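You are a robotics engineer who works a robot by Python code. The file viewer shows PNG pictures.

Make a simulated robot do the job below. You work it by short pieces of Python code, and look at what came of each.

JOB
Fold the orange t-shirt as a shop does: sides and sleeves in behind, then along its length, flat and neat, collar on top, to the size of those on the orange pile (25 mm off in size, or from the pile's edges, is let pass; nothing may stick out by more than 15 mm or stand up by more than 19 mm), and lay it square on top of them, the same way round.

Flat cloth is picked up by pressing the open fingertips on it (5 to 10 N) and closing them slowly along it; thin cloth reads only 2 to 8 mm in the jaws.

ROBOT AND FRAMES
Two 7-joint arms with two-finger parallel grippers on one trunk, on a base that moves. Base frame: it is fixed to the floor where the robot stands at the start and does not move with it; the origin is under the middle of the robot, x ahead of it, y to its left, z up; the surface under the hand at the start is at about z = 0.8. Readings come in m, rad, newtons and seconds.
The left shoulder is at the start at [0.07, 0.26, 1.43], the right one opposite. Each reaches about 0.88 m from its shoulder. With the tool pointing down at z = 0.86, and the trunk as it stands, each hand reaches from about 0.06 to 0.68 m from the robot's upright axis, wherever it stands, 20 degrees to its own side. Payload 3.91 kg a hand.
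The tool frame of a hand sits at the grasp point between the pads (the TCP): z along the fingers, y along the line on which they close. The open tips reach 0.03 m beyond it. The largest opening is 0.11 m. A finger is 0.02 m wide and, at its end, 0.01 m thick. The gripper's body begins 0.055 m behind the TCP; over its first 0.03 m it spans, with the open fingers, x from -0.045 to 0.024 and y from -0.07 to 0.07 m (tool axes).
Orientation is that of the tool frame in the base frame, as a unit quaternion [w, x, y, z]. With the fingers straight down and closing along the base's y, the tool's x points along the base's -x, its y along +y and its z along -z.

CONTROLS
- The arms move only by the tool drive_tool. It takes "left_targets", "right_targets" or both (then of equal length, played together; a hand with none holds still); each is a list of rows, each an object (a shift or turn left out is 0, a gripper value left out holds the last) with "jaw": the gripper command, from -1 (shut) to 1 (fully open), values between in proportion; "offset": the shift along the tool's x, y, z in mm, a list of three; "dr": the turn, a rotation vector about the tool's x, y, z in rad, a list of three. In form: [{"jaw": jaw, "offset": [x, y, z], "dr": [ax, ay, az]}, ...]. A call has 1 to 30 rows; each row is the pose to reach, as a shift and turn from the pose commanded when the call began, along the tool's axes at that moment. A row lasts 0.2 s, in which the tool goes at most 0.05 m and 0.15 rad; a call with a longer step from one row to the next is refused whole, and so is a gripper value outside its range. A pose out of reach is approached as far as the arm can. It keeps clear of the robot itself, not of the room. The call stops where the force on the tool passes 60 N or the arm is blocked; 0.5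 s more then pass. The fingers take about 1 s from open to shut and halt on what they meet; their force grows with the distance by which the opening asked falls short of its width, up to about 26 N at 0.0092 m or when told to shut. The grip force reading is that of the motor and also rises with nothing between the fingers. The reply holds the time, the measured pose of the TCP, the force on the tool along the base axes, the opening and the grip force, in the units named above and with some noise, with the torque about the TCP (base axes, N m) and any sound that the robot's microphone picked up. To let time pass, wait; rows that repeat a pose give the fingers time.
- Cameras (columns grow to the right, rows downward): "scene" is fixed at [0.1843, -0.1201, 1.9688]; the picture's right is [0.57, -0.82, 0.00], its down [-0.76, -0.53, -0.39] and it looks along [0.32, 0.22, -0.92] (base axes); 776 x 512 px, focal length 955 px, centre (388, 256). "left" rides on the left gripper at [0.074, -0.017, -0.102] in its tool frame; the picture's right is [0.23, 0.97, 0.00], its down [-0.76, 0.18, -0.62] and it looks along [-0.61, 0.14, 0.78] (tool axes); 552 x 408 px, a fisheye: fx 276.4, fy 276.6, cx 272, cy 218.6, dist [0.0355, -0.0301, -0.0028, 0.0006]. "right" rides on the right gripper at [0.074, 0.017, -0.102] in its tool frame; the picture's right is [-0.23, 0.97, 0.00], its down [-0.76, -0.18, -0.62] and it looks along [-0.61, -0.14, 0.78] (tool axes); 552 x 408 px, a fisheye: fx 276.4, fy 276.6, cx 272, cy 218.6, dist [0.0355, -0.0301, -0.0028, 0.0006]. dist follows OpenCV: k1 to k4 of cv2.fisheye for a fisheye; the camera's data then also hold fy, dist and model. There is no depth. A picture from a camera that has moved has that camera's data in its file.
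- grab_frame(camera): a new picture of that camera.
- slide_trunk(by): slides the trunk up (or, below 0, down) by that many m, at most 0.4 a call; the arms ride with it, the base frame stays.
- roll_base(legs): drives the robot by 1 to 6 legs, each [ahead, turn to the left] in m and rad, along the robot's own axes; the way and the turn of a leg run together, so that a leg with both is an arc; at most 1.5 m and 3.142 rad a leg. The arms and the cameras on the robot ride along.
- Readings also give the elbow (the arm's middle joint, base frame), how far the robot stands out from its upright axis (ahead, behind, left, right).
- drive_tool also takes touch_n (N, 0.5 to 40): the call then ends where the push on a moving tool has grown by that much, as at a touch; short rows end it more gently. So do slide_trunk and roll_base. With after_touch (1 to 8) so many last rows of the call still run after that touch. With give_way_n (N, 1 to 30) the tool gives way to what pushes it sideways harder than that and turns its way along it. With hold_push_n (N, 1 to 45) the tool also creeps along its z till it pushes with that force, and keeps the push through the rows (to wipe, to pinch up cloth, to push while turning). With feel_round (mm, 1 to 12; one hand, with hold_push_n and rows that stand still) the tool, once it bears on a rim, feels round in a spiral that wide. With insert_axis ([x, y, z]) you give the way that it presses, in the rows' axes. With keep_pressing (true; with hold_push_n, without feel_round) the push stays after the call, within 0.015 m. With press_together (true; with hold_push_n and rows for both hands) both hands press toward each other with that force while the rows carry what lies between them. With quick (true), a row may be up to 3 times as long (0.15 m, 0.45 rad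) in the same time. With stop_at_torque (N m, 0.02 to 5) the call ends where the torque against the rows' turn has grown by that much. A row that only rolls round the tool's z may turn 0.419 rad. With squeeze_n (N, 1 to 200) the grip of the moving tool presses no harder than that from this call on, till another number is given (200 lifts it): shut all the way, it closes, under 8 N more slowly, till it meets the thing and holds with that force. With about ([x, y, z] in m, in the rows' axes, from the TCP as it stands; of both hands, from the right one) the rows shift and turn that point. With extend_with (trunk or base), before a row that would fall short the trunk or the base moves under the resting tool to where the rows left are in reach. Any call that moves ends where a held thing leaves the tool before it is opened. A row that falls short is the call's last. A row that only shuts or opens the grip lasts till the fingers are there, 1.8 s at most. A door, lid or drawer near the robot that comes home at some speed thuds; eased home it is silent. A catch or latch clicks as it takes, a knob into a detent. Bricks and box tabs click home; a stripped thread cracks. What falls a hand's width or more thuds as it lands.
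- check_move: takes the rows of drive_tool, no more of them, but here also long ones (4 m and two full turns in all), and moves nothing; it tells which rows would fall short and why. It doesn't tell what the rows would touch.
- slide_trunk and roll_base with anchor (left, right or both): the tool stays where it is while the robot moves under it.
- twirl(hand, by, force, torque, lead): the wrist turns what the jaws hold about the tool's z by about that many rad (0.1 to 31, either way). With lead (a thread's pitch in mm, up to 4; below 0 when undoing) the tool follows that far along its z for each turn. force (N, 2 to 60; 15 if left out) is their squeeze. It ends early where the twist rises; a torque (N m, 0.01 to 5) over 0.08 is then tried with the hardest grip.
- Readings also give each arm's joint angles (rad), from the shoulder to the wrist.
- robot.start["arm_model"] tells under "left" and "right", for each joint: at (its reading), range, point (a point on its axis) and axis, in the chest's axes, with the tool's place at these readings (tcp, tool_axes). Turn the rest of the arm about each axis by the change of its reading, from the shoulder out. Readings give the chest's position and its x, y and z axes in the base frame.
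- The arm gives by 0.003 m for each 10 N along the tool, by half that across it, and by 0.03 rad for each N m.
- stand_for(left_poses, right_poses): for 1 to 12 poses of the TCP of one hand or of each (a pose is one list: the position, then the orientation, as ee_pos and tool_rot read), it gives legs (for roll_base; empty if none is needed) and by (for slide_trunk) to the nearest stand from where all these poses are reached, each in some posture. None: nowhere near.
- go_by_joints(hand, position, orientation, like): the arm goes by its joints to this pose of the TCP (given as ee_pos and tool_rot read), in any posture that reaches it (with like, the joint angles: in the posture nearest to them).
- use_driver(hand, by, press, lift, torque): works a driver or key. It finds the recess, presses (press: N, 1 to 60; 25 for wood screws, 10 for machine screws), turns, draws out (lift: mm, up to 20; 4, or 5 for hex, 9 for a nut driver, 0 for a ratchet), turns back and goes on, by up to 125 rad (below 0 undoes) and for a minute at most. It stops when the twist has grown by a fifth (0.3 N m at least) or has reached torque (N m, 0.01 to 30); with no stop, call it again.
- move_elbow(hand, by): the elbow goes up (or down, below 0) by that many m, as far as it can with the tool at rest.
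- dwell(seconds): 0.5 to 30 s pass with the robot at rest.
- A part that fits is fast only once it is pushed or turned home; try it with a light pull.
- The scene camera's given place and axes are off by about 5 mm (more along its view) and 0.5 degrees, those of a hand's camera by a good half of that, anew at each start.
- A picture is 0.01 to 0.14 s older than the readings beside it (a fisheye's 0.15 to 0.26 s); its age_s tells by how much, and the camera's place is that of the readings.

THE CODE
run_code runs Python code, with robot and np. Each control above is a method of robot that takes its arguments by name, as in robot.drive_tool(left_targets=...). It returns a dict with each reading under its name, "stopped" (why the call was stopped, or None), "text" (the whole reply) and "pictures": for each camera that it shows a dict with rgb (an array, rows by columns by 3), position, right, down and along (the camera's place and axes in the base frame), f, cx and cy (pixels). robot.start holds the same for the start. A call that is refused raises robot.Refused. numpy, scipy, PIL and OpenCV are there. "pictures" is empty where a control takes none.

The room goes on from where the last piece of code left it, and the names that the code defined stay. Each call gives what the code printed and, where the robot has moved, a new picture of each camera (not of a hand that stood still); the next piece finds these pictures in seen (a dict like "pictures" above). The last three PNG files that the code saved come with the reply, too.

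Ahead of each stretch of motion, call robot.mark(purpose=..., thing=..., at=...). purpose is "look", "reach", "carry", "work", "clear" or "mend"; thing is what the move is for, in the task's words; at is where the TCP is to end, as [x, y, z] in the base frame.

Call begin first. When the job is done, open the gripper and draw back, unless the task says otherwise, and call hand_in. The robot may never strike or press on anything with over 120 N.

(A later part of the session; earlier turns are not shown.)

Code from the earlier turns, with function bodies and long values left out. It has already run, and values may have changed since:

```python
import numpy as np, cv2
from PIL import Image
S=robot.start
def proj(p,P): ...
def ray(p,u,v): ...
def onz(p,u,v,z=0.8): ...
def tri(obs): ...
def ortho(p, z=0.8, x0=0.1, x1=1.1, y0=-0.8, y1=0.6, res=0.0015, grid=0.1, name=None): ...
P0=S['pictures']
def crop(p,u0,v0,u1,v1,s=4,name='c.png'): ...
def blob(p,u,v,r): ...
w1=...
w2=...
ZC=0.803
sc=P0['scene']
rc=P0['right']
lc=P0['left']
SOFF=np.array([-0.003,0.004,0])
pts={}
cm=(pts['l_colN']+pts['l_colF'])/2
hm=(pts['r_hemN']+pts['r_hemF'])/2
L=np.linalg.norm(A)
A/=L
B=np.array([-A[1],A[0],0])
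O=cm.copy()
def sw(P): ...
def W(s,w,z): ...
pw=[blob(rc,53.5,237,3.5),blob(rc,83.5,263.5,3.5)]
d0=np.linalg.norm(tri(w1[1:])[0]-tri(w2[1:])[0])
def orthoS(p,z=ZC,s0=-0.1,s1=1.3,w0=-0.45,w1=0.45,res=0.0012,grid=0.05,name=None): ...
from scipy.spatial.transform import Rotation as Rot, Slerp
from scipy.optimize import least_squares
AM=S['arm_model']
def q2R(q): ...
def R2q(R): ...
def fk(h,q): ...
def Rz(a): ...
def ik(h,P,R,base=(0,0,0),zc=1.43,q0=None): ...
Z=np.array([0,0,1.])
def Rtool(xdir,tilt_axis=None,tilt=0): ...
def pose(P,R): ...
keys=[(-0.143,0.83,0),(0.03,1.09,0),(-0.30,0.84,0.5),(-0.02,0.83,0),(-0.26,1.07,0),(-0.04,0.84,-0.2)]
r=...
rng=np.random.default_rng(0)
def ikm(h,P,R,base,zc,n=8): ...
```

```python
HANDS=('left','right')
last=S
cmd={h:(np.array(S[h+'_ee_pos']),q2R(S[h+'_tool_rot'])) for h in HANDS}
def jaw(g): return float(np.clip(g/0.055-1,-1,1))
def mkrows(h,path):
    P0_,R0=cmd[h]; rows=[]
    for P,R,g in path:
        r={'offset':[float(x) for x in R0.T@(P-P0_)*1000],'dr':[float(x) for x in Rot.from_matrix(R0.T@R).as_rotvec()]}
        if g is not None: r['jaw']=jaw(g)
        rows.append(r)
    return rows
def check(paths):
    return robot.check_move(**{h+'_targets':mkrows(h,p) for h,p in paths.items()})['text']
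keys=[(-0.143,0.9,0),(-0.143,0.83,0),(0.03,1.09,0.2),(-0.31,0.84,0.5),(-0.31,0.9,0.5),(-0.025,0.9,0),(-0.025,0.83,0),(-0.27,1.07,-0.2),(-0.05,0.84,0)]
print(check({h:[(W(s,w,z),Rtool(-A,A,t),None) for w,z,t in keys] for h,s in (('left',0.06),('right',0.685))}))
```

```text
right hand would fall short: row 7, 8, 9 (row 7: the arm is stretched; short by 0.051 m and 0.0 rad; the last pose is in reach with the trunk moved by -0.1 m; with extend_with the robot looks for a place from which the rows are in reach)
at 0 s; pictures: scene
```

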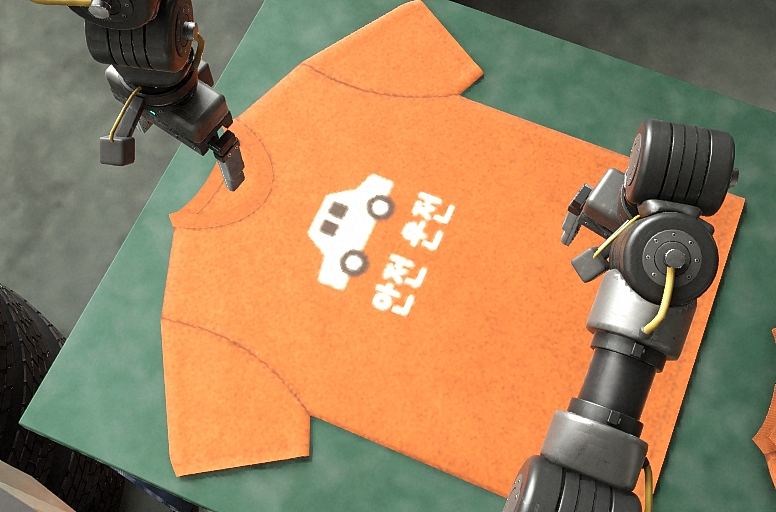

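```python
import time
def margin(h,P,R,base,zc,q0):
    m=AM[h]; Rb=Rz(base[2]); Pl=Rb.T@(P-np.array([base[0],base[1],zc])); Rl=Rb.T@R
    rg=np.array(m['range']).copy(); rg[3,0]=0.25
    q0=np.array(q0)
    def f(q):
        p,r,_=fk(h,q); d=np.minimum(q-rg[:,0],rg[:,1]-q)
        return np.r_[p-Pl,0.2*Rot.from_matrix(r@Rl.T).as_rotvec(),0.0005*(q-q0),0.01*np.clip(0.3-d,0,None),0.3*np.clip(0.02-d,0,None)]
    s=least_squares(f,q0,method='lm',max_nfev=300); q=s.x
    return q,np.linalg.norm(s.fun[:6]),np.minimum(q-rg[:,0],rg[:,1]-q)
t0=time.time()
keys=[(-0.143,0.83,0),(0.03,1.09,0.25),(-0.31,0.84,0.5),(-0.025,0.83,0),(-0.27,1.07,-0.25),(-0.05,0.84,-0.15)]
for base in [(0,0,0),(0,0,0.11),(0,0,0.216)]:
  for zc in (1.40,1.36,1.32):
    print(base,zc)
    for h,s in (('left',0.06),('right',0.685)):
        q=np.array(AM[h]['at']); q[6]+=-1.35 if h=='left' else 1.35; out=[]
        for w,z,t in keys:
            q,e,d=margin(h,W(s,w,z),Rtool(-A,A,t),base,zc,q); out.append('%.0f(j%d %.2f)'%(e*1000,d.argmin()+1,d.min()))
        print('  ',h,out)
print(time.time()-t0)
```

```text
(0, 0, 0) 1.4
   left ['0(j3 0.46)', '0(j5 0.35)', '9(j3 0.02)', '0(j3 0.30)', '0(j4 0.10)', '0(j3 0.30)']
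   right ['0(j2 0.41)', '0(j6 0.25)', '0(j2 0.30)', '10(j4 0.02)', '172(j4 -0.14)', '8(j4 0.02)']
(0, 0, 0) 1.36
   left ['0(j3 0.49)', '0(j5 0.30)', '1(j3 0.07)', '0(j3 0.30)', '0(j4 0.03)', '0(j3 0.30)']
   right ['0(j6 0.33)', '0(j6 0.17)', '0(j2 0.30)', '0(j4 0.26)', '108(j6 -0.18)', '0(j4 0.27)']
(0, 0, 0) 1.32
   left ['0(j3 0.51)', '0(j5 0.30)', '0(j4 0.16)', '0(j5 0.50)', '4(j4 0.01)', '0(j3 0.30)']
   right ['0(j6 0.20)', '0(j6 0.09)', '1(j2 0.05)', '0(j2 0.28)', '128(j6 -0.20)', '0(j6 0.33)']
(0, 0, 0.11) 1.4
   left ['0(j3 0.47)', '0(j5 0.38)', '18(j3 0.02)', '0(j3 0.30)', '0(j4 0.19)', '0(j3 0.30)']
   right ['0(j6 0.42)', '0(j6 0.17)', '0(j2 0.30)', '0(j4 0.30)', '93(j6 -0.15)', '0(j4 0.33)']
(0, 0, 0.11) 1.36
   left ['0(j3 0.50)', '0(j5 0.30)', '5(j3 0.02)', '0(j3 0.30)', '0(j4 0.13)', '0(j3 0.30)']
   right ['0(j6 0.29)', '0(j6 0.08)', '16(j2 0.01)', '0(j4 0.30)', '210(j4 -0.21)', '0(j4 0.30)']
(0, 0, 0.11) 1.32
   left ['0(j5 0.51)', '0(j5 0.30)', '0(j4 0.19)', '0(j3 0.47)', '0(j4 0.09)', '0(j3 0.30)']
   right ['0(j6 0.17)', '3(j6 0.01)', '1(j2 0.04)', '0(j2 0.31)', '226(j4 -0.26)', '0(j5 0.30)']
(0, 0, 0.216) 1.4
   left ['0(j3 0.46)', '0(j5 0.40)', '0(j3 0.30)', '0(j3 0.34)', '0(j4 0.28)', '0(j3 0.30)']
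   right ['0(j6 0.39)', '0(j6 0.10)', '0(j2 0.30)', '0(j4 0.53)', '89(j6 -0.09)', '0(j6 0.46)']
(0, 0, 0.216) 1.36
   left ['0(j3 0.50)', '0(j5 0.33)', '0(j3 0.30)', '0(j3 0.51)', '0(j4 0.23)', '0(j3 0.30)']
   right ['0(j6 0.26)', '1(j6 0.02)', '14(j2 0.01)', '0(j5 0.28)', '0(j2 0.13)', '0(j3 0.30)']
(0, 0, 0.216) 1.32
   left ['0(j5 0.49)', '0(j5 0.30)', '3(j3 0.09)', '0(j3 0.30)', '0(j4 0.19)', '0(j3 0.30)']
   right ['0(j6 0.14)', '14(j6 -0.01)', '0(j2 0.02)', '0(j5 0.30)', '110(j6 -0.13)', '0(j6 0.15)']
2.55607271194458
at 0 s; pictures: none, as the robot has not moved
```

```python
def sync(r):
    global last
    last=r
    for h in HANDS:
        if h+'_ee_pos' in r: cmd[h]=(np.array(r[h+'_ee_pos']),q2R(r[h+'_tool_rot']))
def show(r):
    print('stopped',r['stopped'],'t',r.get('time_s'))
    for h in HANDS:
        if h+'_ee_pos' in r:
            R=q2R(r[h+'_tool_rot']); F=np.array(r[h+'_wrist_force'])
            print(h,'sw',np.round(sw(np.array(r[h+'_ee_pos'])),4),'z.',np.round([R[:,2]@A,R[:,2]@B],3),'x.',np.round([R[:,0]@A,R[:,0]@B],3),'F',np.round([F@A,F@B,F[2]],1),'gap',r[h+'_finger_gap'],r[h+'_finger_force'],'q',r[h+'_joint angles'])
    print(r.get('robot x, y, heading'),r.get('chest position'),r.get('stands out'))
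robot.mark(purpose='reach',thing='orange t-shirt, near fold line',at=[float(x) for x in W(0.685,-0.143,0.833)])
r=robot.roll_base(legs=[[0,0.214]]); sync(r); print(r['text'])
P1=r['pictures']
if not r['stopped']:
    r=robot.slide_trunk(by=-0.05); sync(r); show(r)
```

```text
time_s: 1.6
left_ee_pos: [0.3799, 0.4291, 1.1088]
left_tool_rot: [-0.001, -0.107, 0.994, 0.0]
left_wrist_force: [-0.1, 0.0, -0.1]
left_moment: [0.0, -0.01, 0.02]
left_finger_gap: 0.11
left_finger_force: 0.0
left_joint angles: [1.665, 0.85, -1.929, 1.97, -1.283, -0.052, 2.674]
left_elbow: [0.223, 0.585, 1.445]
right_ee_pos: [0.6313, 0.0428, 1.0725]
right_tool_rot: [0.0, -0.107, 0.994, 0.0]
right_wrist_force: [-0.4, 0.0, -0.1]
right_moment: [0.01, -0.04, -0.01]
right_finger_gap: 0.11
right_finger_force: 0.1
right_joint angles: [0.731, -0.218, -0.14, 1.194, -0.176, -1.955, 0.412]
right_elbow: [0.368, -0.099, 1.176]
trunk travel left (down, up): [-0.94, 0.0]
robot x, y, heading: [-0.0017, 0.0008, 0.209]
stands out: [0.68, 0.28, 0.6, 0.33]
chest position: [-0.0006, 0.0019, 1.4299]
chest axes: [[0.9774, 0.2115, 0.0002], [-0.2115, 0.9774, -0.0015], [-0.0005, 0.0014, 1.0]]
stopped None t 2.9
left sw [-0.0061 -0.1591  1.0599] z. [0. 0.] x. [-0.002 -1.   ] F [ 0.1 -0.1 -0.1] gap 0.11 0.1 q [1.665, 0.852, -1.925, 1.974, -1.286, -0.052, 2.676]
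right sw [0.4254 0.0035 1.0233] z. [0.    0.002] x. [-0.002 -1.   ] F [-0.2 -0.1  0.2] gap 0.11 0.1 q [0.733, -0.218, -0.136, 1.197, -0.18, -1.958, 0.412]
[-0.0016, 0.0008, 0.209] [-0.0003, 0.0003, 1.3793] [0.68, 0.28, 0.6, 0.33]
at 3 s; pictures: scene, right, left
```

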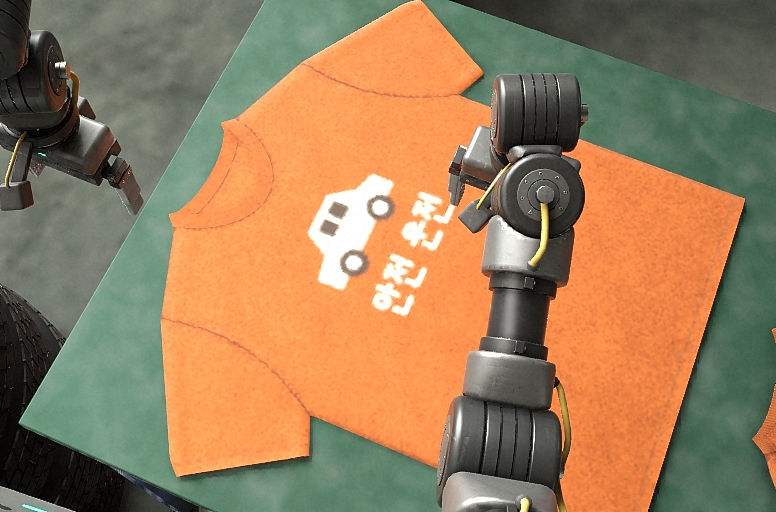

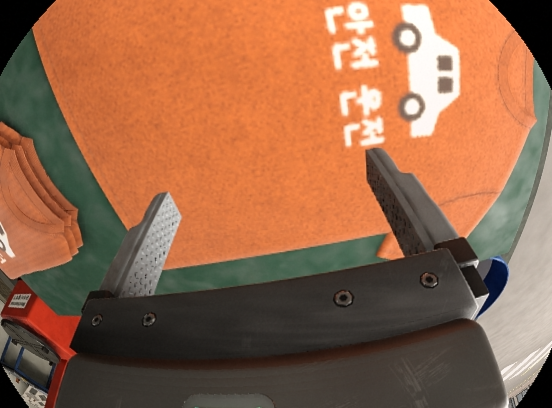

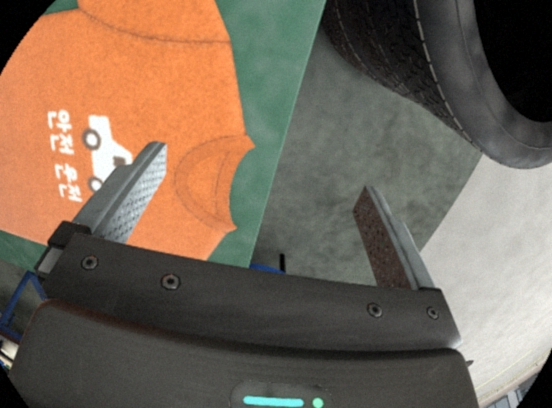

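```python
P2=dict(seen)
keys=[(-0.143,0.9,0),(-0.143,0.83,0),(0.03,1.09,0.25),(-0.30,0.84,0.5),(-0.31,0.9,0.5),(-0.015,0.9,0),(-0.015,0.83,0),(-0.26,1.07,-0.2),(-0.04,0.84,-0.2)]
print(check({h:[(W(s,w,z),Rtool(-A,A,t),None) for w,z,t in keys] for h,s in (('left',0.06),('right',0.685))}))
print(P1.keys())
crop(P1['right'],0,100,140,310,5,'c1.png')
crop(P2['right'],0,100,140,310,5,'c2.png')
```

```text
left hand would fall short: row 6 (row 6: the arm can't take that pose from this posture; short by 0.292 m and 0.541 rad; another posture of the arm reaches the last pose; with extend_with the robot looks for a place from which the rows are in reach)
right hand would fall short: row 4, 5, 8, 9 (row 4: the arm would meet the robot's body; short by 0.127 m and 0.087 rad; another posture of the arm reaches the last pose; with extend_with the robot looks for a place from which the rows are in reach)
dict_keys([])
Traceback (most recent call last):
  File "code11", line 6, in <module>
    crop(P1['right'],0,100,140,310,5,'c1.png')
         ~~^^^^^^^^^
KeyError: 'right'
at 3 s; pictures: scene
```

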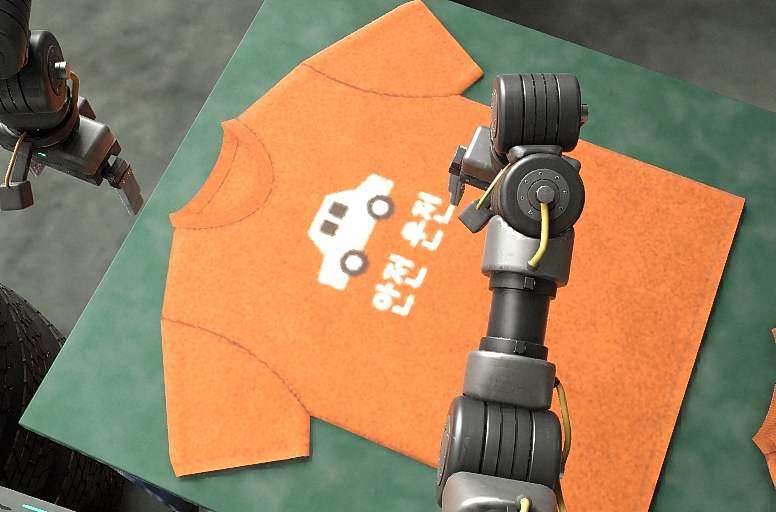

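```python
def tst(h,s,keys,xd=None):
    xd=-A if xd is None else xd
    return check({h:[(W(s,w,z),Rtool(xd,A,t),None) for w,z,t in keys]})[:230]
for wf,tl in [(-0.27,0.0),(-0.27,0.3),(-0.27,0.5),(-0.24,0.5),(-0.29,0.3)]:
    keys=[(-0.143,0.9,0),(-0.143,0.83,0),(0.03,1.09,0.2),(wf,0.84,tl),(wf,0.9,tl),(wf+0.256,0.9,0),(wf+0.256,0.83,0),(wf+0.02,1.07,-0.2),(wf+0.23,0.84,-0.2)]
    print(wf,tl)
    print('  L ',tst('left',0.06,keys))
    print('  Lm',tst('left',-0.025,keys))
    print('  R ',tst('right',0.685,keys))
```

```text
-0.27 0.0
  L  every row is in reach
  Lm every row is in reach
  R  right hand would fall short: row 4, 8, 9 (row 4: joint 6 at its end (1 is at the shoulder); short by 0.303 m and 0.192 rad; another posture of the arm reaches the last pose; with extend_with the robot looks for a place from which 
-0.27 0.3
  L  every row is in reach
  Lm every row is in reach
  R  right hand would fall short: row 4, 8, 9 (row 4: the arm would meet the robot's body; short by 0.034 m and 0.0 rad; another posture of the arm reaches the last pose; with extend_with the robot looks for a place from which the rows
-0.27 0.5
  L  every row is in reach
  Lm every row is in reach
  R  right hand would fall short: row 4, 5, 8, 9 (row 4: the arm would meet the robot's body; short by 0.107 m and 0.087 rad; another posture of the arm reaches the last pose; with extend_with the robot looks for a place from which the
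-0.24 0.5
  L  left hand would fall short: row 9 (row 9: joint 3 at its end (1 is at the shoulder); short by 0.017 m and 0.0 rad; another posture of the arm reaches the last pose; with extend_with the robot looks for a place from which the rows 
  Lm left hand would fall short: row 9 (row 9: joint 3 at its end (1 is at the shoulder); short by 0.023 m and 0.0 rad; another posture of the arm reaches the last pose; with extend_with the robot looks for a place from which the rows 
  R  right hand would fall short: row 4, 5, 8, 9 (row 4: the arm would meet the robot's body; short by 0.093 m and 0.07 rad; another posture of the arm reaches the last pose; with extend_with the robot looks for a place from which the 
-0.29 0.3
  L  every row is in reach
  Lm every row is in reach
  R  right hand would fall short: row 4, 8, 9 (row 4: the arm would meet the robot's body; short by 0.044 m and 0.017 rad; another posture of the arm reaches the last pose; with extend_with the robot looks for a place from which the ro
at 3 s; pictures: scene
```

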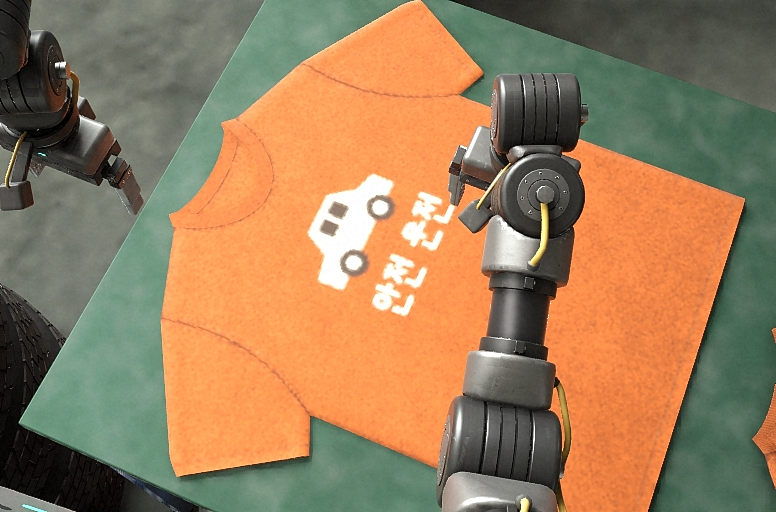

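```python
def camfor(h,P,R):
    p=dict(P0[h]); Pt=np.array(S[h+'_ee_pos']); Rt=q2R(S[h+'_tool_rot']); M=R@Rt.T
    p['position']=P+M@(p['position']-Pt)
    for k in('right','down','along'): p[k]=M@p[k]
    return p
pile=np.array([W(0.80,-0.07,0.845),W(0.86,-0.13,0.845),W(1.18,-0.093,0.845),W(1.16,0.185,0.845),W(0.835,0.16,0.845)])
ims=[]
for yaw in (-0.3,-0.6,-0.9,-1.2):
    R=Rz(yaw)@Rtool(-B); p=camfor('right',W(0.685,-0.12,1.08),R)
    im=P0['right']['rgb'].copy(); pp=np.concatenate([np.linspace(pile[i],pile[(i+1)%5],6) for i in range(5)])
    cv2.polylines(im,[proj(p,pp).astype(np.int32)],True,(0,255,255),2); ims.append(im)
Image.fromarray(np.vstack([np.hstack(ims[:2]),np.hstack(ims[2:])])).save('c1.png')
base=(0,0,0.212)
for sg in ([1,1,1,1,1,1,1],[1,1,-1,1,-1,1,-1]):
    q=np.array(AM['left']['at'])*sg; p,R,js=fk('right',q); print(np.round(p,3),np.round(R[:,2],2),np.round(R[:,0],2),np.round(js[3],3))
crop(P2['right'],0,100,140,310,5,'c2.png')
```

```text
[ 0.462 -0.337 -0.321] [-0. -0. -1.] [-1.  0.  0.] [ 0.341 -0.525  0.015]
[ 0.134 -0.628 -0.352] [ 0.11  0.09 -0.99] [0.12 0.99 0.11] [ 0.298 -0.564  0.01 ]
at 3 s; pictures: c1.png, c2.png
```

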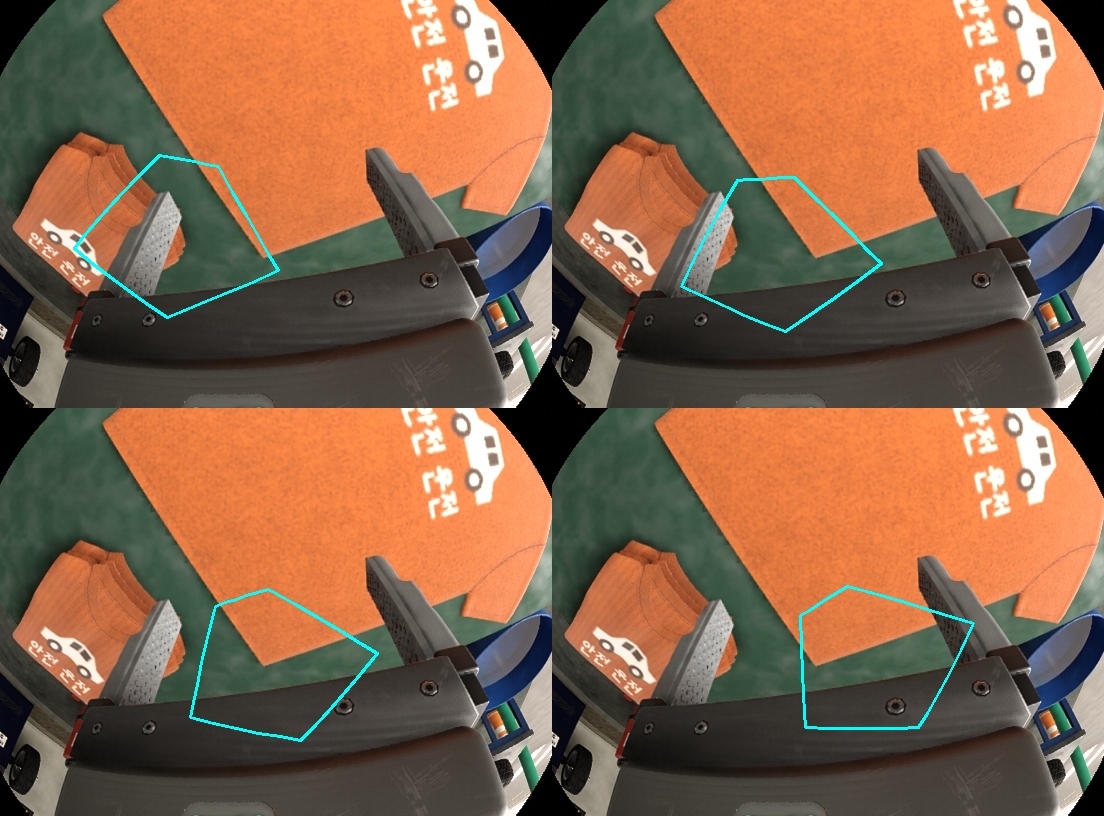

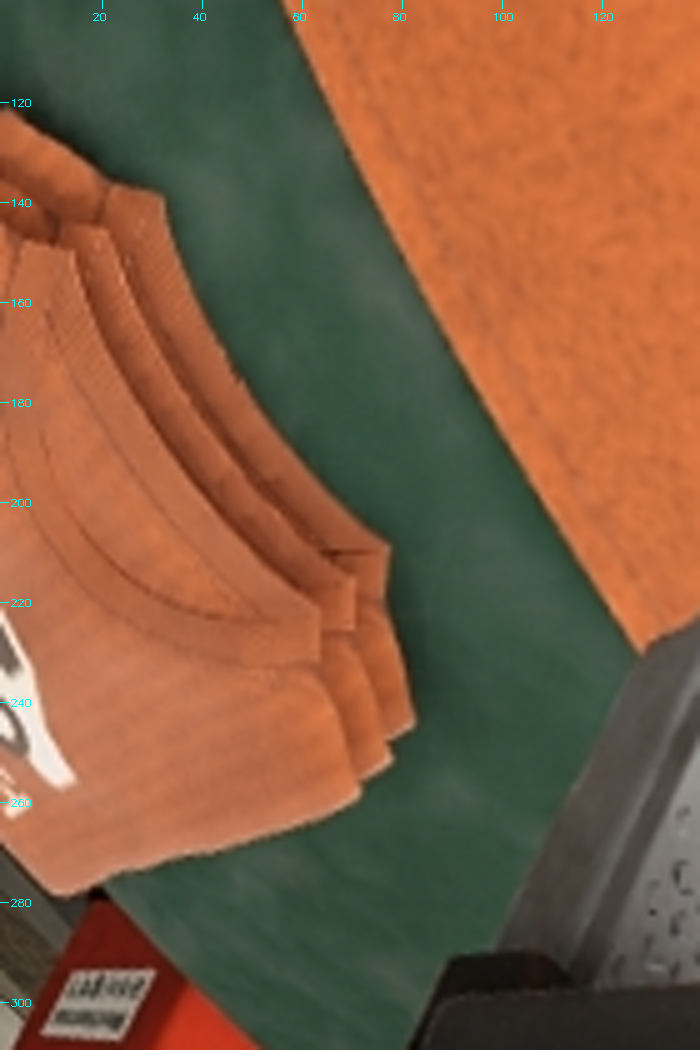

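```python
Pv=W(0.685,-0.13,1.04); Rv=Rz(0.3)@Rtool(-B)
q,e,d=margin('right',Pv,Rv,(0,0,0.212),1.38,np.array(AM['left']['at'])-np.array([0,0,0,0,0,0,0.3])); print(np.round(q,2),e,np.round(d,2))
print(proj(camfor('right',Pv,Rv),pile).round())
robot.mark(purpose='reach',thing='orange t-shirt, near fold line at the hem',at=[float(x) for x in W(0.685,-0.143,0.833)])
r=robot.go_by_joints(hand='right',position=[float(x) for x in Pv],orientation=[float(x) for x in R2q(Rv)],like=[float(x) for x in q]); sync(r); show(r)
```

```text
[ 1.69  0.81 -2.05  1.81 -1.17 -0.01  2.25] 5.333468687526955e-07 [1.28 1.21 0.51 0.7  0.3  2.   0.75]
[[172. 147.]
 [121. 101.]
 [-14. 147.]
 [ 42. 262.]
 [173. 272.]]
stopped None t 7.0
left sw [-0.006  -0.1584  1.0591] z. [-0.002 -0.002] x. [-0.002 -1.   ] F [ 0.   0.1 -0.1] gap 0.11 0.1 q [1.665, 0.846, -1.946, 1.967, -1.267, -0.058, 2.672]
right sw [ 0.6854 -0.1298  1.0398] z. [-0.     0.002] x. [ 0.299 -0.954] F [-0.4  0.1  0.1] gap 0.11 0.1 q [1.677, 0.81, -2.049, 1.81, -1.162, -0.023, 2.241]
[-0.0016, 0.0008, 0.209] [0.0004, 0.0001, 1.384] [0.55, 0.28, 0.6, 0.6]
at 7 s; pictures: scene, right
```

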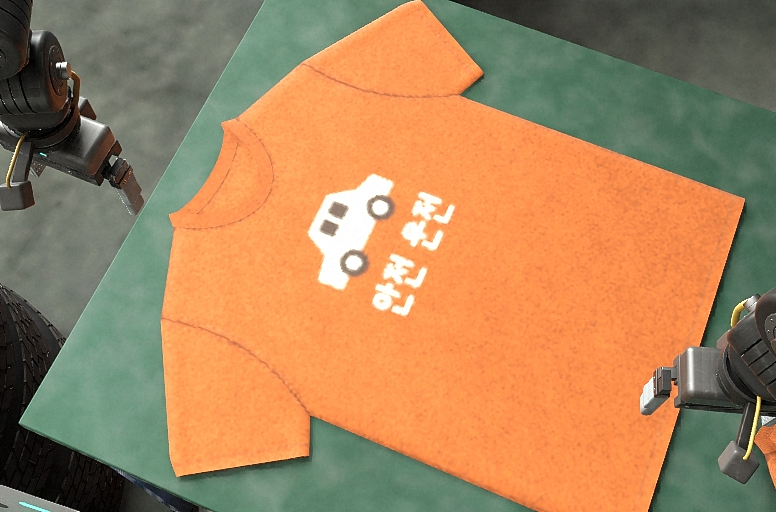

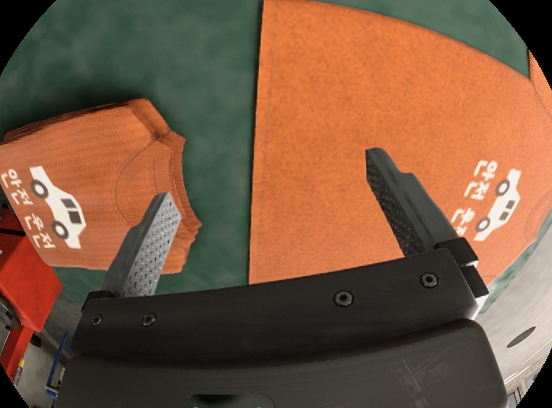

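```python
P3=dict(seen)
crop(P3['right'],0,85,215,290,5,'c1.png')
p=P3['right']
o1=[(rc,*pw[0]),(p,*blob(p,40,188,5))]; o2=[(rc,*pw[1]),(p,*blob(p,60,230,5)),]
for o in (o1,o2):
    X,e=tri(o); print(np.round(sw(X),4),e,o[1][1:])
orthoS(p,0.85,0.7,1.25,-0.25,0.25,0.0006,name='c2.png');orthoS(P2['right'],0.85,0.7,1.25,-0.25,0.25,0.0006,name='c3.png');
```

```text
[ 1.0344 -0.0142  0.8617] [array([-0.1,  0.2]), array([ 0.2, -0.2])] (np.float64(38.862701676684594), np.float64(188.97026257513446))
[1.0277 0.0686 0.8603] [array([-0.1,  0.2]), array([ 0.2, -0.2])] (np.float64(59.42873519296905), np.float64(229.72564004585402))
at 7 s; pictures: c1.png, c2.png, c3.png
```

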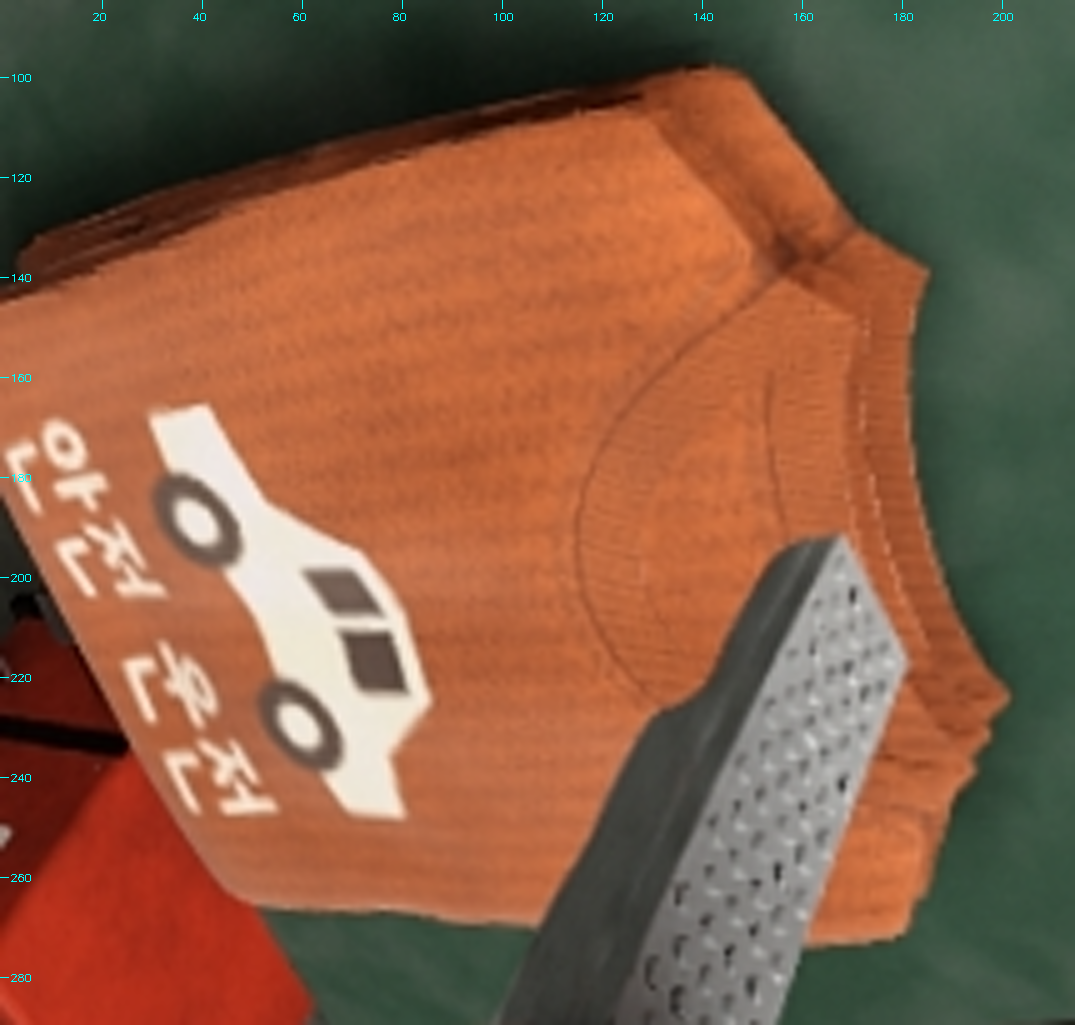

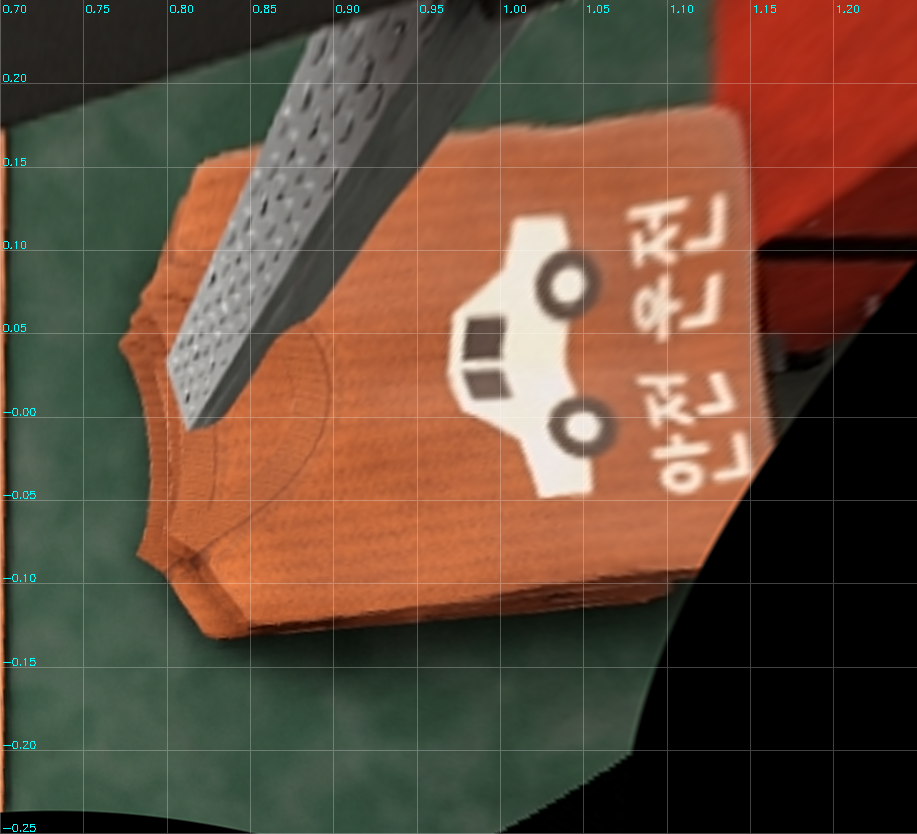

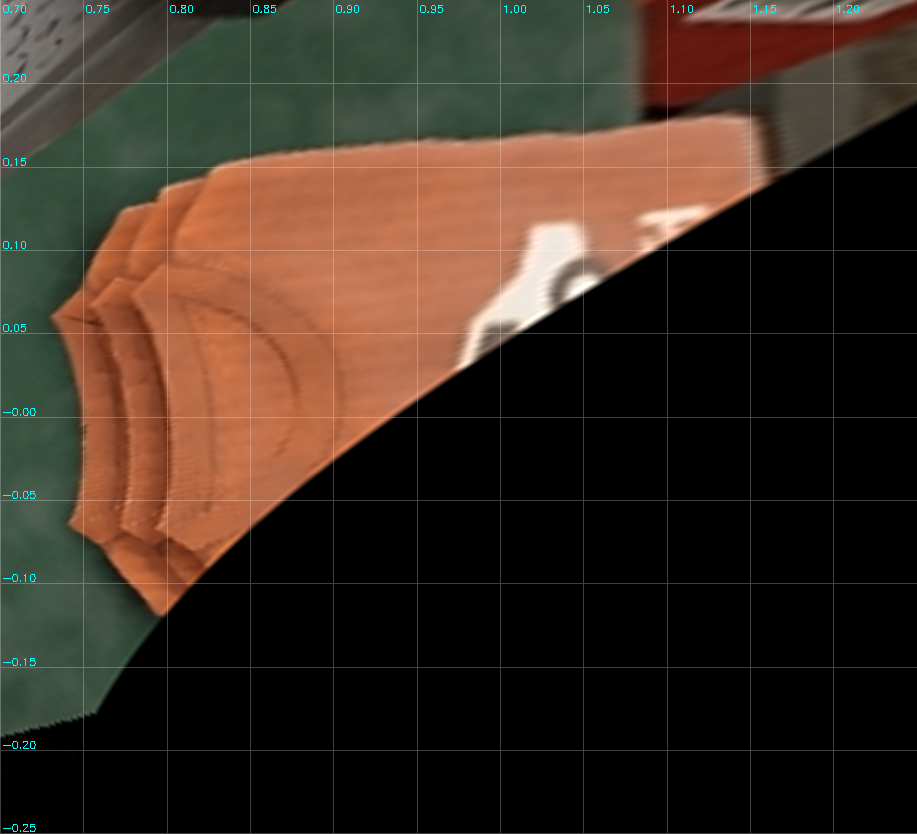

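```python
from scipy.interpolate import CubicSpline, PchipInterpolator
def ease(n):
    t=np.arange(1,n+1)/n; a=0.25
    v=1/(1-a)
    return np.where(t<a,v*t*t/(2*a),np.where(t>1-a,1-v*(1-t)**2/(2*a),v*(t-a/2)))
def seg(h,P,R,n,g=None,g0=None,via=None,start=None,rot_end=1.0):
    Pa,Ra=cmd[h] if start is None else start
    sl=Slerp([0,1],Rot.from_matrix([Ra,R])); out=[]
    for t in ease(n):
        p=Pa+(P-Pa)*t if via is None else (1-t)**2*Pa+2*t*(1-t)*via+t*t*P
        gg=None if g is None else (g if g0 is None else g0+(g-g0)*min(1,t*1.3))
        out.append((p,sl(min(1,t/rot_end)).as_matrix(),gg))
    return out
def steps(h,path):
    Pa,Ra=cmd[h]; mx=0;mr=0
    for P,R,g in path:
        mx=max(mx,np.linalg.norm(P-Pa)); mr=max(mr,Rot.from_matrix(Ra.T@R).magnitude()); Pa,Ra=P,R
    return round(mx,3),round(mr,3)
def drive(paths,**kw):
    r=robot.drive_tool(**{h+'_targets':mkrows(h,p) for h,p in paths.items()},**kw)
    global last; last=r
    for h,p in paths.items():
        m=(np.array(r[h+'_ee_pos']),q2R(r[h+'_tool_rot']))
        if r['stopped'] or kw.get('hold_push_n') or kw.get('touch_n') or np.linalg.norm(m[0]-p[-1][0])>0.004: cmd[h]=m
        else: cmd[h]=(p[-1][0],p[-1][1])
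    show(r); return r
XD={'left':-A,'right':A}; SG={'left':0.058,'right':0.687}; WC=0.141
paths={}
for h in HANDS:
    T=W(SG[h],-WC,0.840)
    paths[h]=seg(h,T,Rtool(XD[h]),15,g=0.06,g0=0.11,via=T+np.array([0,0,0.10]))
    print(steps(h,paths[h]))
keys=[(0.03,1.09,0.2),(-0.28,0.84,0.35),(-0.28,0.9,0.35),(-0.025,0.9,0),(-0.025,0.83,0),(-0.26,1.07,-0.2),(-0.05,0.84,-0.2)]
print(check({h:paths[h]+[(W(SG[h],w,z),Rtool(XD[h],A,t),None) for w,z,t in keys] for h in HANDS}))
robot.mark(purpose='reach',thing='orange t-shirt, near fold line',at=[float(x) for x in W(SG['right'],-WC,0.833)])
r=drive(paths)
```

```text
(np.float64(0.022), 0.139)
(np.float64(0.018), 0.113)
every row is in reach
stopped None t 10.5
left sw [ 0.0579 -0.1412  0.8399] z. [0.002 0.004] x. [-1.     0.001] F [ 0.   0.1 -0.1] gap 0.06 0.1 q [1.278, 0.506, -2.162, 1.468, -0.813, -0.188, 0.97]
right sw [ 0.6869 -0.1408  0.8403] z. [ 0.001 -0.007] x. [ 1.    -0.001] F [-0.2  0.   0.1] gap 0.0602 0.1 q [1.265, 0.656, -2.14, 1.412, -0.796, -0.124, 0.775]
[-0.0016, 0.0008, 0.209] [0.0003, 0.0, 1.384] [0.55, 0.28, 0.5, 0.55]
at 10 s; pictures: scene, right, left
```

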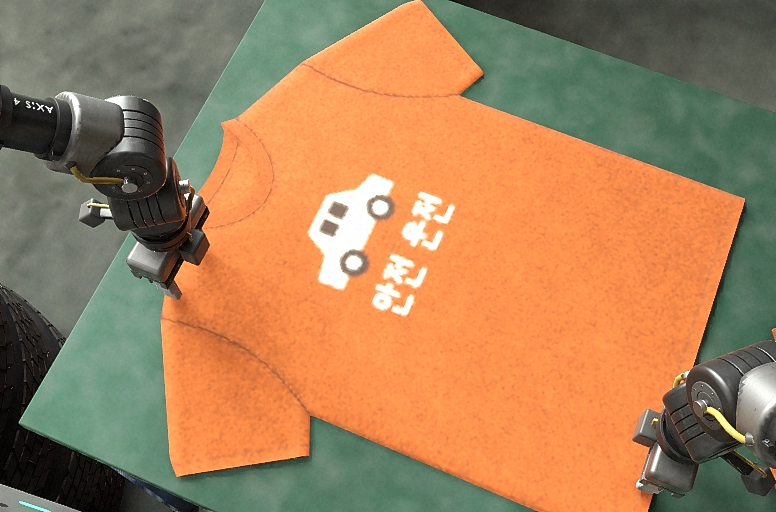

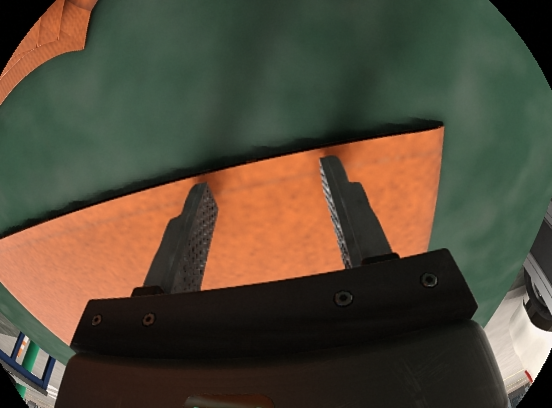

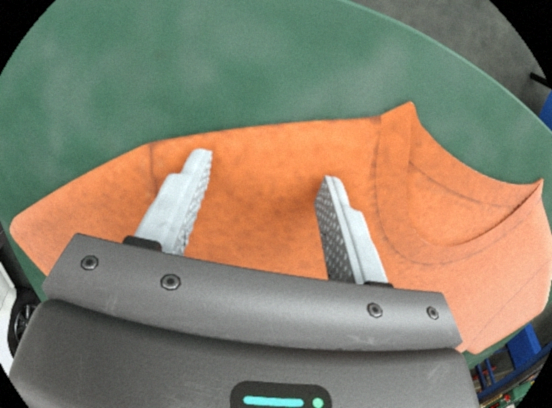

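```python
robot.mark(purpose='work',thing='orange t-shirt, pinch the near fold line',at=[float(x) for x in W(SG['right'],-WC,0.831)])
def pinch(hs,g0=0.06,f=7,nw=5,n=9):
    gs=[g0]*nw+list(np.linspace(g0,0,n+1)[1:])+[0,0]
    return drive({h:[(cmd[h][0],cmd[h][1],g) for g in gs] for h in hs},hold_push_n=f)
r=pinch(HANDS); print(r['text'])
```

```text
stopped None t 18.8
left sw [ 0.059  -0.1412  0.8321] z. [0.005 0.004] x. [-1.     0.001] F [0.5 0.6 6.9] gap 0.008 4.7 q [1.257, 0.497, -2.159, 1.436, -0.801, -0.182, 0.955]
right sw [ 0.686  -0.1414  0.8331] z. [0.    0.003] x. [ 1.    -0.004] F [-1.6  0.6  6.9] gap 0.0043 26.2 q [1.246, 0.651, -2.135, 1.393, -0.778, -0.133, 0.764]
[-0.0016, 0.0008, 0.209] [-0.0011, -0.0, 1.384] [0.55, 0.28, 0.5, 0.55]
time_s: 18.8
left_ee_pos: [0.4115, 0.3681, 0.8321]
left_tool_rot: [0.003, 0.627, 0.779, 0.0]
left_wrist_force: [0.7, -0.4, 6.9]
left_mean force: [0.51, -0.41, 6.23]
left_moment: [-0.01, -0.03, 0.0]
left_finger_gap: 0.008
left_finger_force: 4.7
left_joint angles: [1.257, 0.497, -2.159, 1.436, -0.801, -0.182, 0.955]
left_elbow: [0.296, 0.491, 1.261]
right_ee_pos: [0.546, -0.2444, 0.8331]
right_tool_rot: [-0.001, 0.778, -0.628, 0.001]
right_wrist_force: [0.2, 1.7, 6.9]
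right_mean force: [-0.03, 1.2, 6.43]
right_moment: [0.0, 0.01, 0.01]
right_finger_gap: 0.0043
right_finger_force: 26.2
right_joint angles: [1.246, 0.651, -2.135, 1.393, -0.778, -0.133, 0.764]
right_elbow: [0.456, -0.381, 1.267]
left joints allow a turn about the tool's z of: [4.189, -2.443]
right joints allow a turn about the tool's z of: [2.618, -3.84]
trunk travel left (down, up): [-0.894, 0.046]
robot x, y, heading: [-0.0016, 0.0008, 0.209]
stands out: [0.55, 0.28, 0.5, 0.55]
chest position: [-0.0011, -0.0, 1.384]
chest axes: [[0.9774, 0.2115, 0.0009], [-0.2115, 0.9774, -0.0002], [-0.0009, 0.0, 1.0]]
at 19 s; pictures: scene, right, left
```

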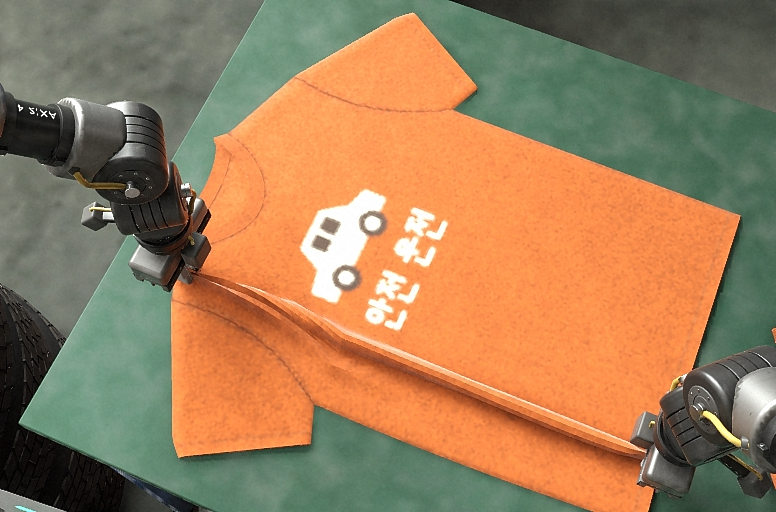

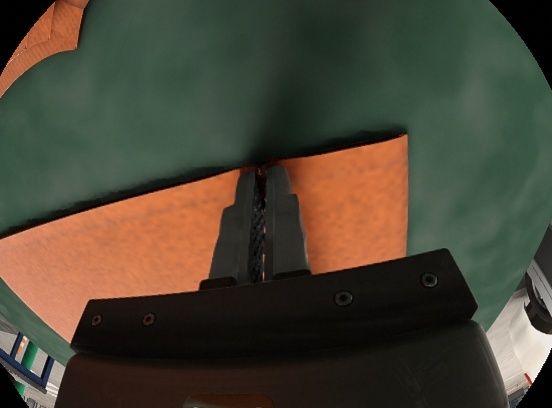

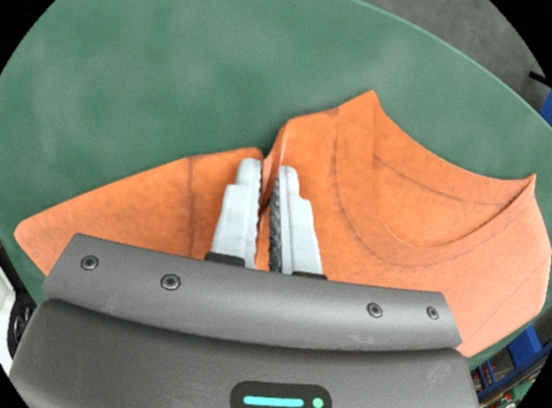

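```python
r=robot.dwell(seconds=0.5); show(r)
crop(seen['left'],180,90,360,280,5,'c1.png'); crop(seen['right'],180,120,360,290,5,'c2.png')
```

```text
stopped None t 19.3
left sw [ 0.059  -0.1412  0.8321] z. [0.005 0.004] x. [-1.     0.001] F [0.7 0.5 6.8] gap 0.008 4.4 q [1.257, 0.497, -2.159, 1.436, -0.801, -0.182, 0.955]
right sw [ 0.686  -0.1414  0.8331] z. [0.    0.003] x. [ 1.    -0.004] F [-1.7  0.4  7. ] gap 0.0043 26.3 q [1.246, 0.651, -2.135, 1.393, -0.778, -0.133, 0.764]
[-0.0016, 0.0008, 0.209] [-0.0011, -0.0, 1.384] [0.55, 0.28, 0.5, 0.55]
at 19 s; pictures: scene, c1.png, c2.png
```

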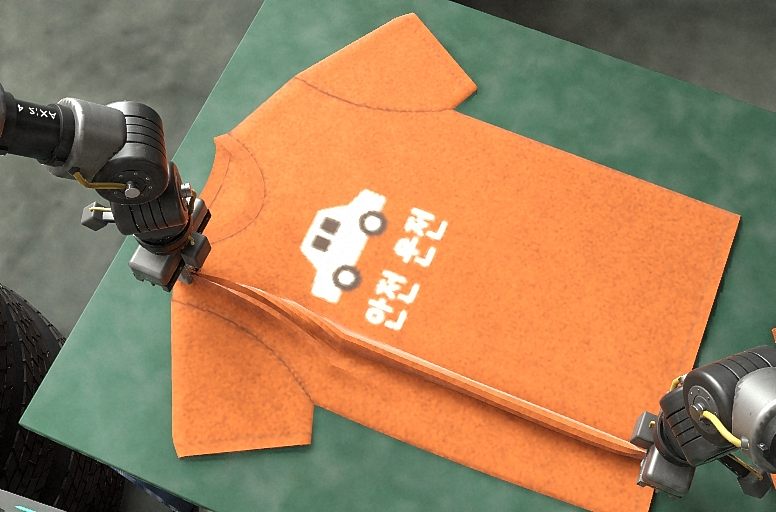

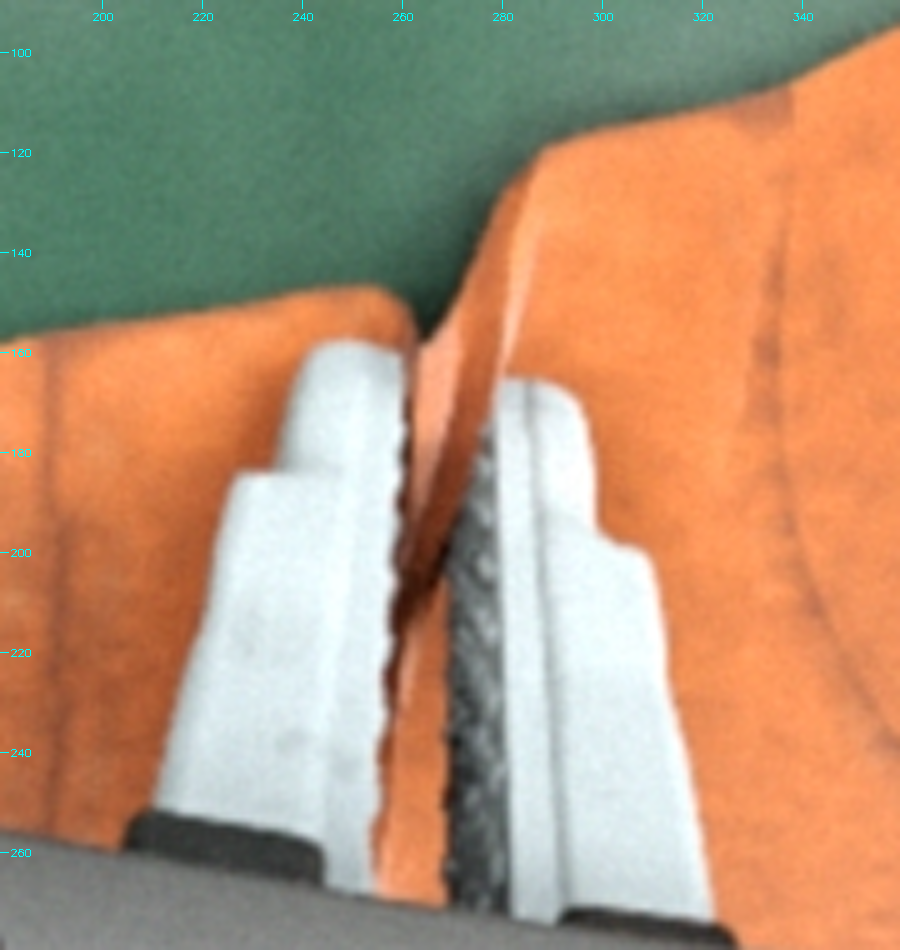

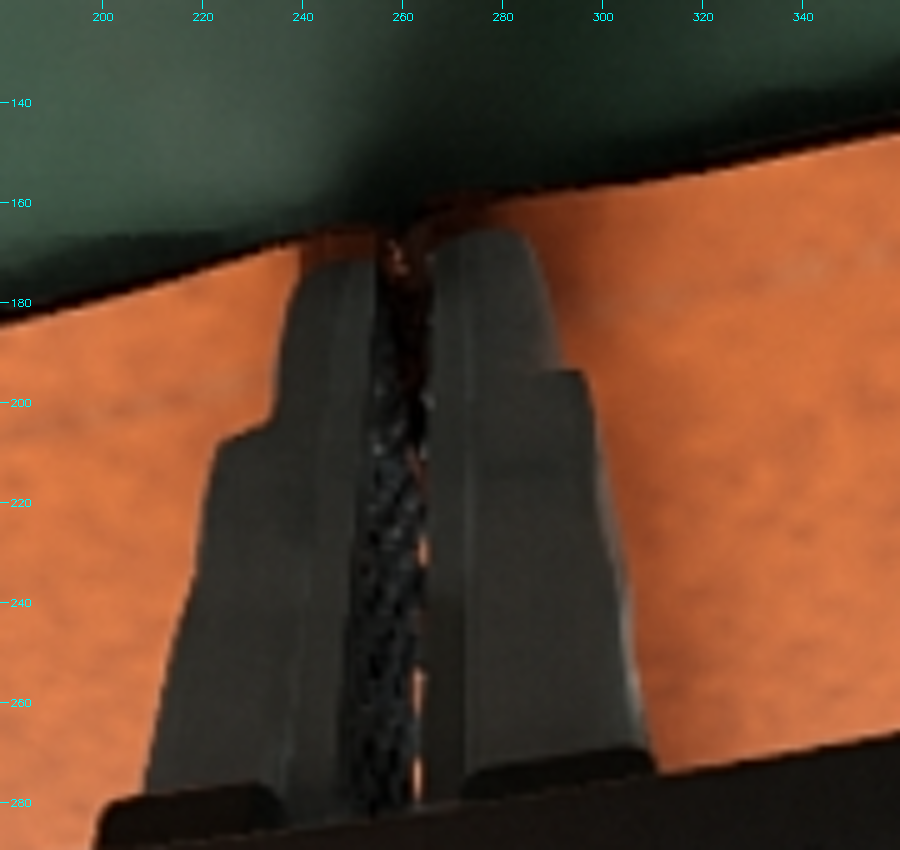

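```python
robot.mark(purpose='work',thing='orange t-shirt, fold the near side and sleeve in behind',at=[float(x) for x in W(SG['right'],-0.28,0.838)])
paths={h:[(cmd[h][0],cmd[h][1],0),(cmd[h][0]+Z*0.002,cmd[h][1],0),(cmd[h][0]+Z*0.006+B*0.002,cmd[h][1],0),(cmd[h][0]+Z*0.014+B*0.006,cmd[h][1],0),(cmd[h][0]+Z*0.024+B*0.012,cmd[h][1],0)] for h in HANDS}
r=drive(paths)
```

```text
stopped None t 20.7
left sw [ 0.0582 -0.1287  0.8533] z. [ 0.003 -0.   ] x. [-1.     0.001] F [ 0.5 -0.1 -0.4] gap 0.0077 3.8 q [1.3, 0.506, -2.14, 1.454, -0.848, -0.157, 0.962]
right sw [ 0.6861 -0.1293  0.8543] z. [-0.    -0.003] x. [ 1.    -0.004] F [-0.9 -0.1 -0.1] gap 0.004 25.9 q [1.29, 0.658, -2.121, 1.412, -0.827, -0.113, 0.773]
[-0.0017, 0.0008, 0.209] [0.0005, 0.0001, 1.384] [0.56, 0.28, 0.5, 0.55]
at 21 s; pictures: scene, right, left
```

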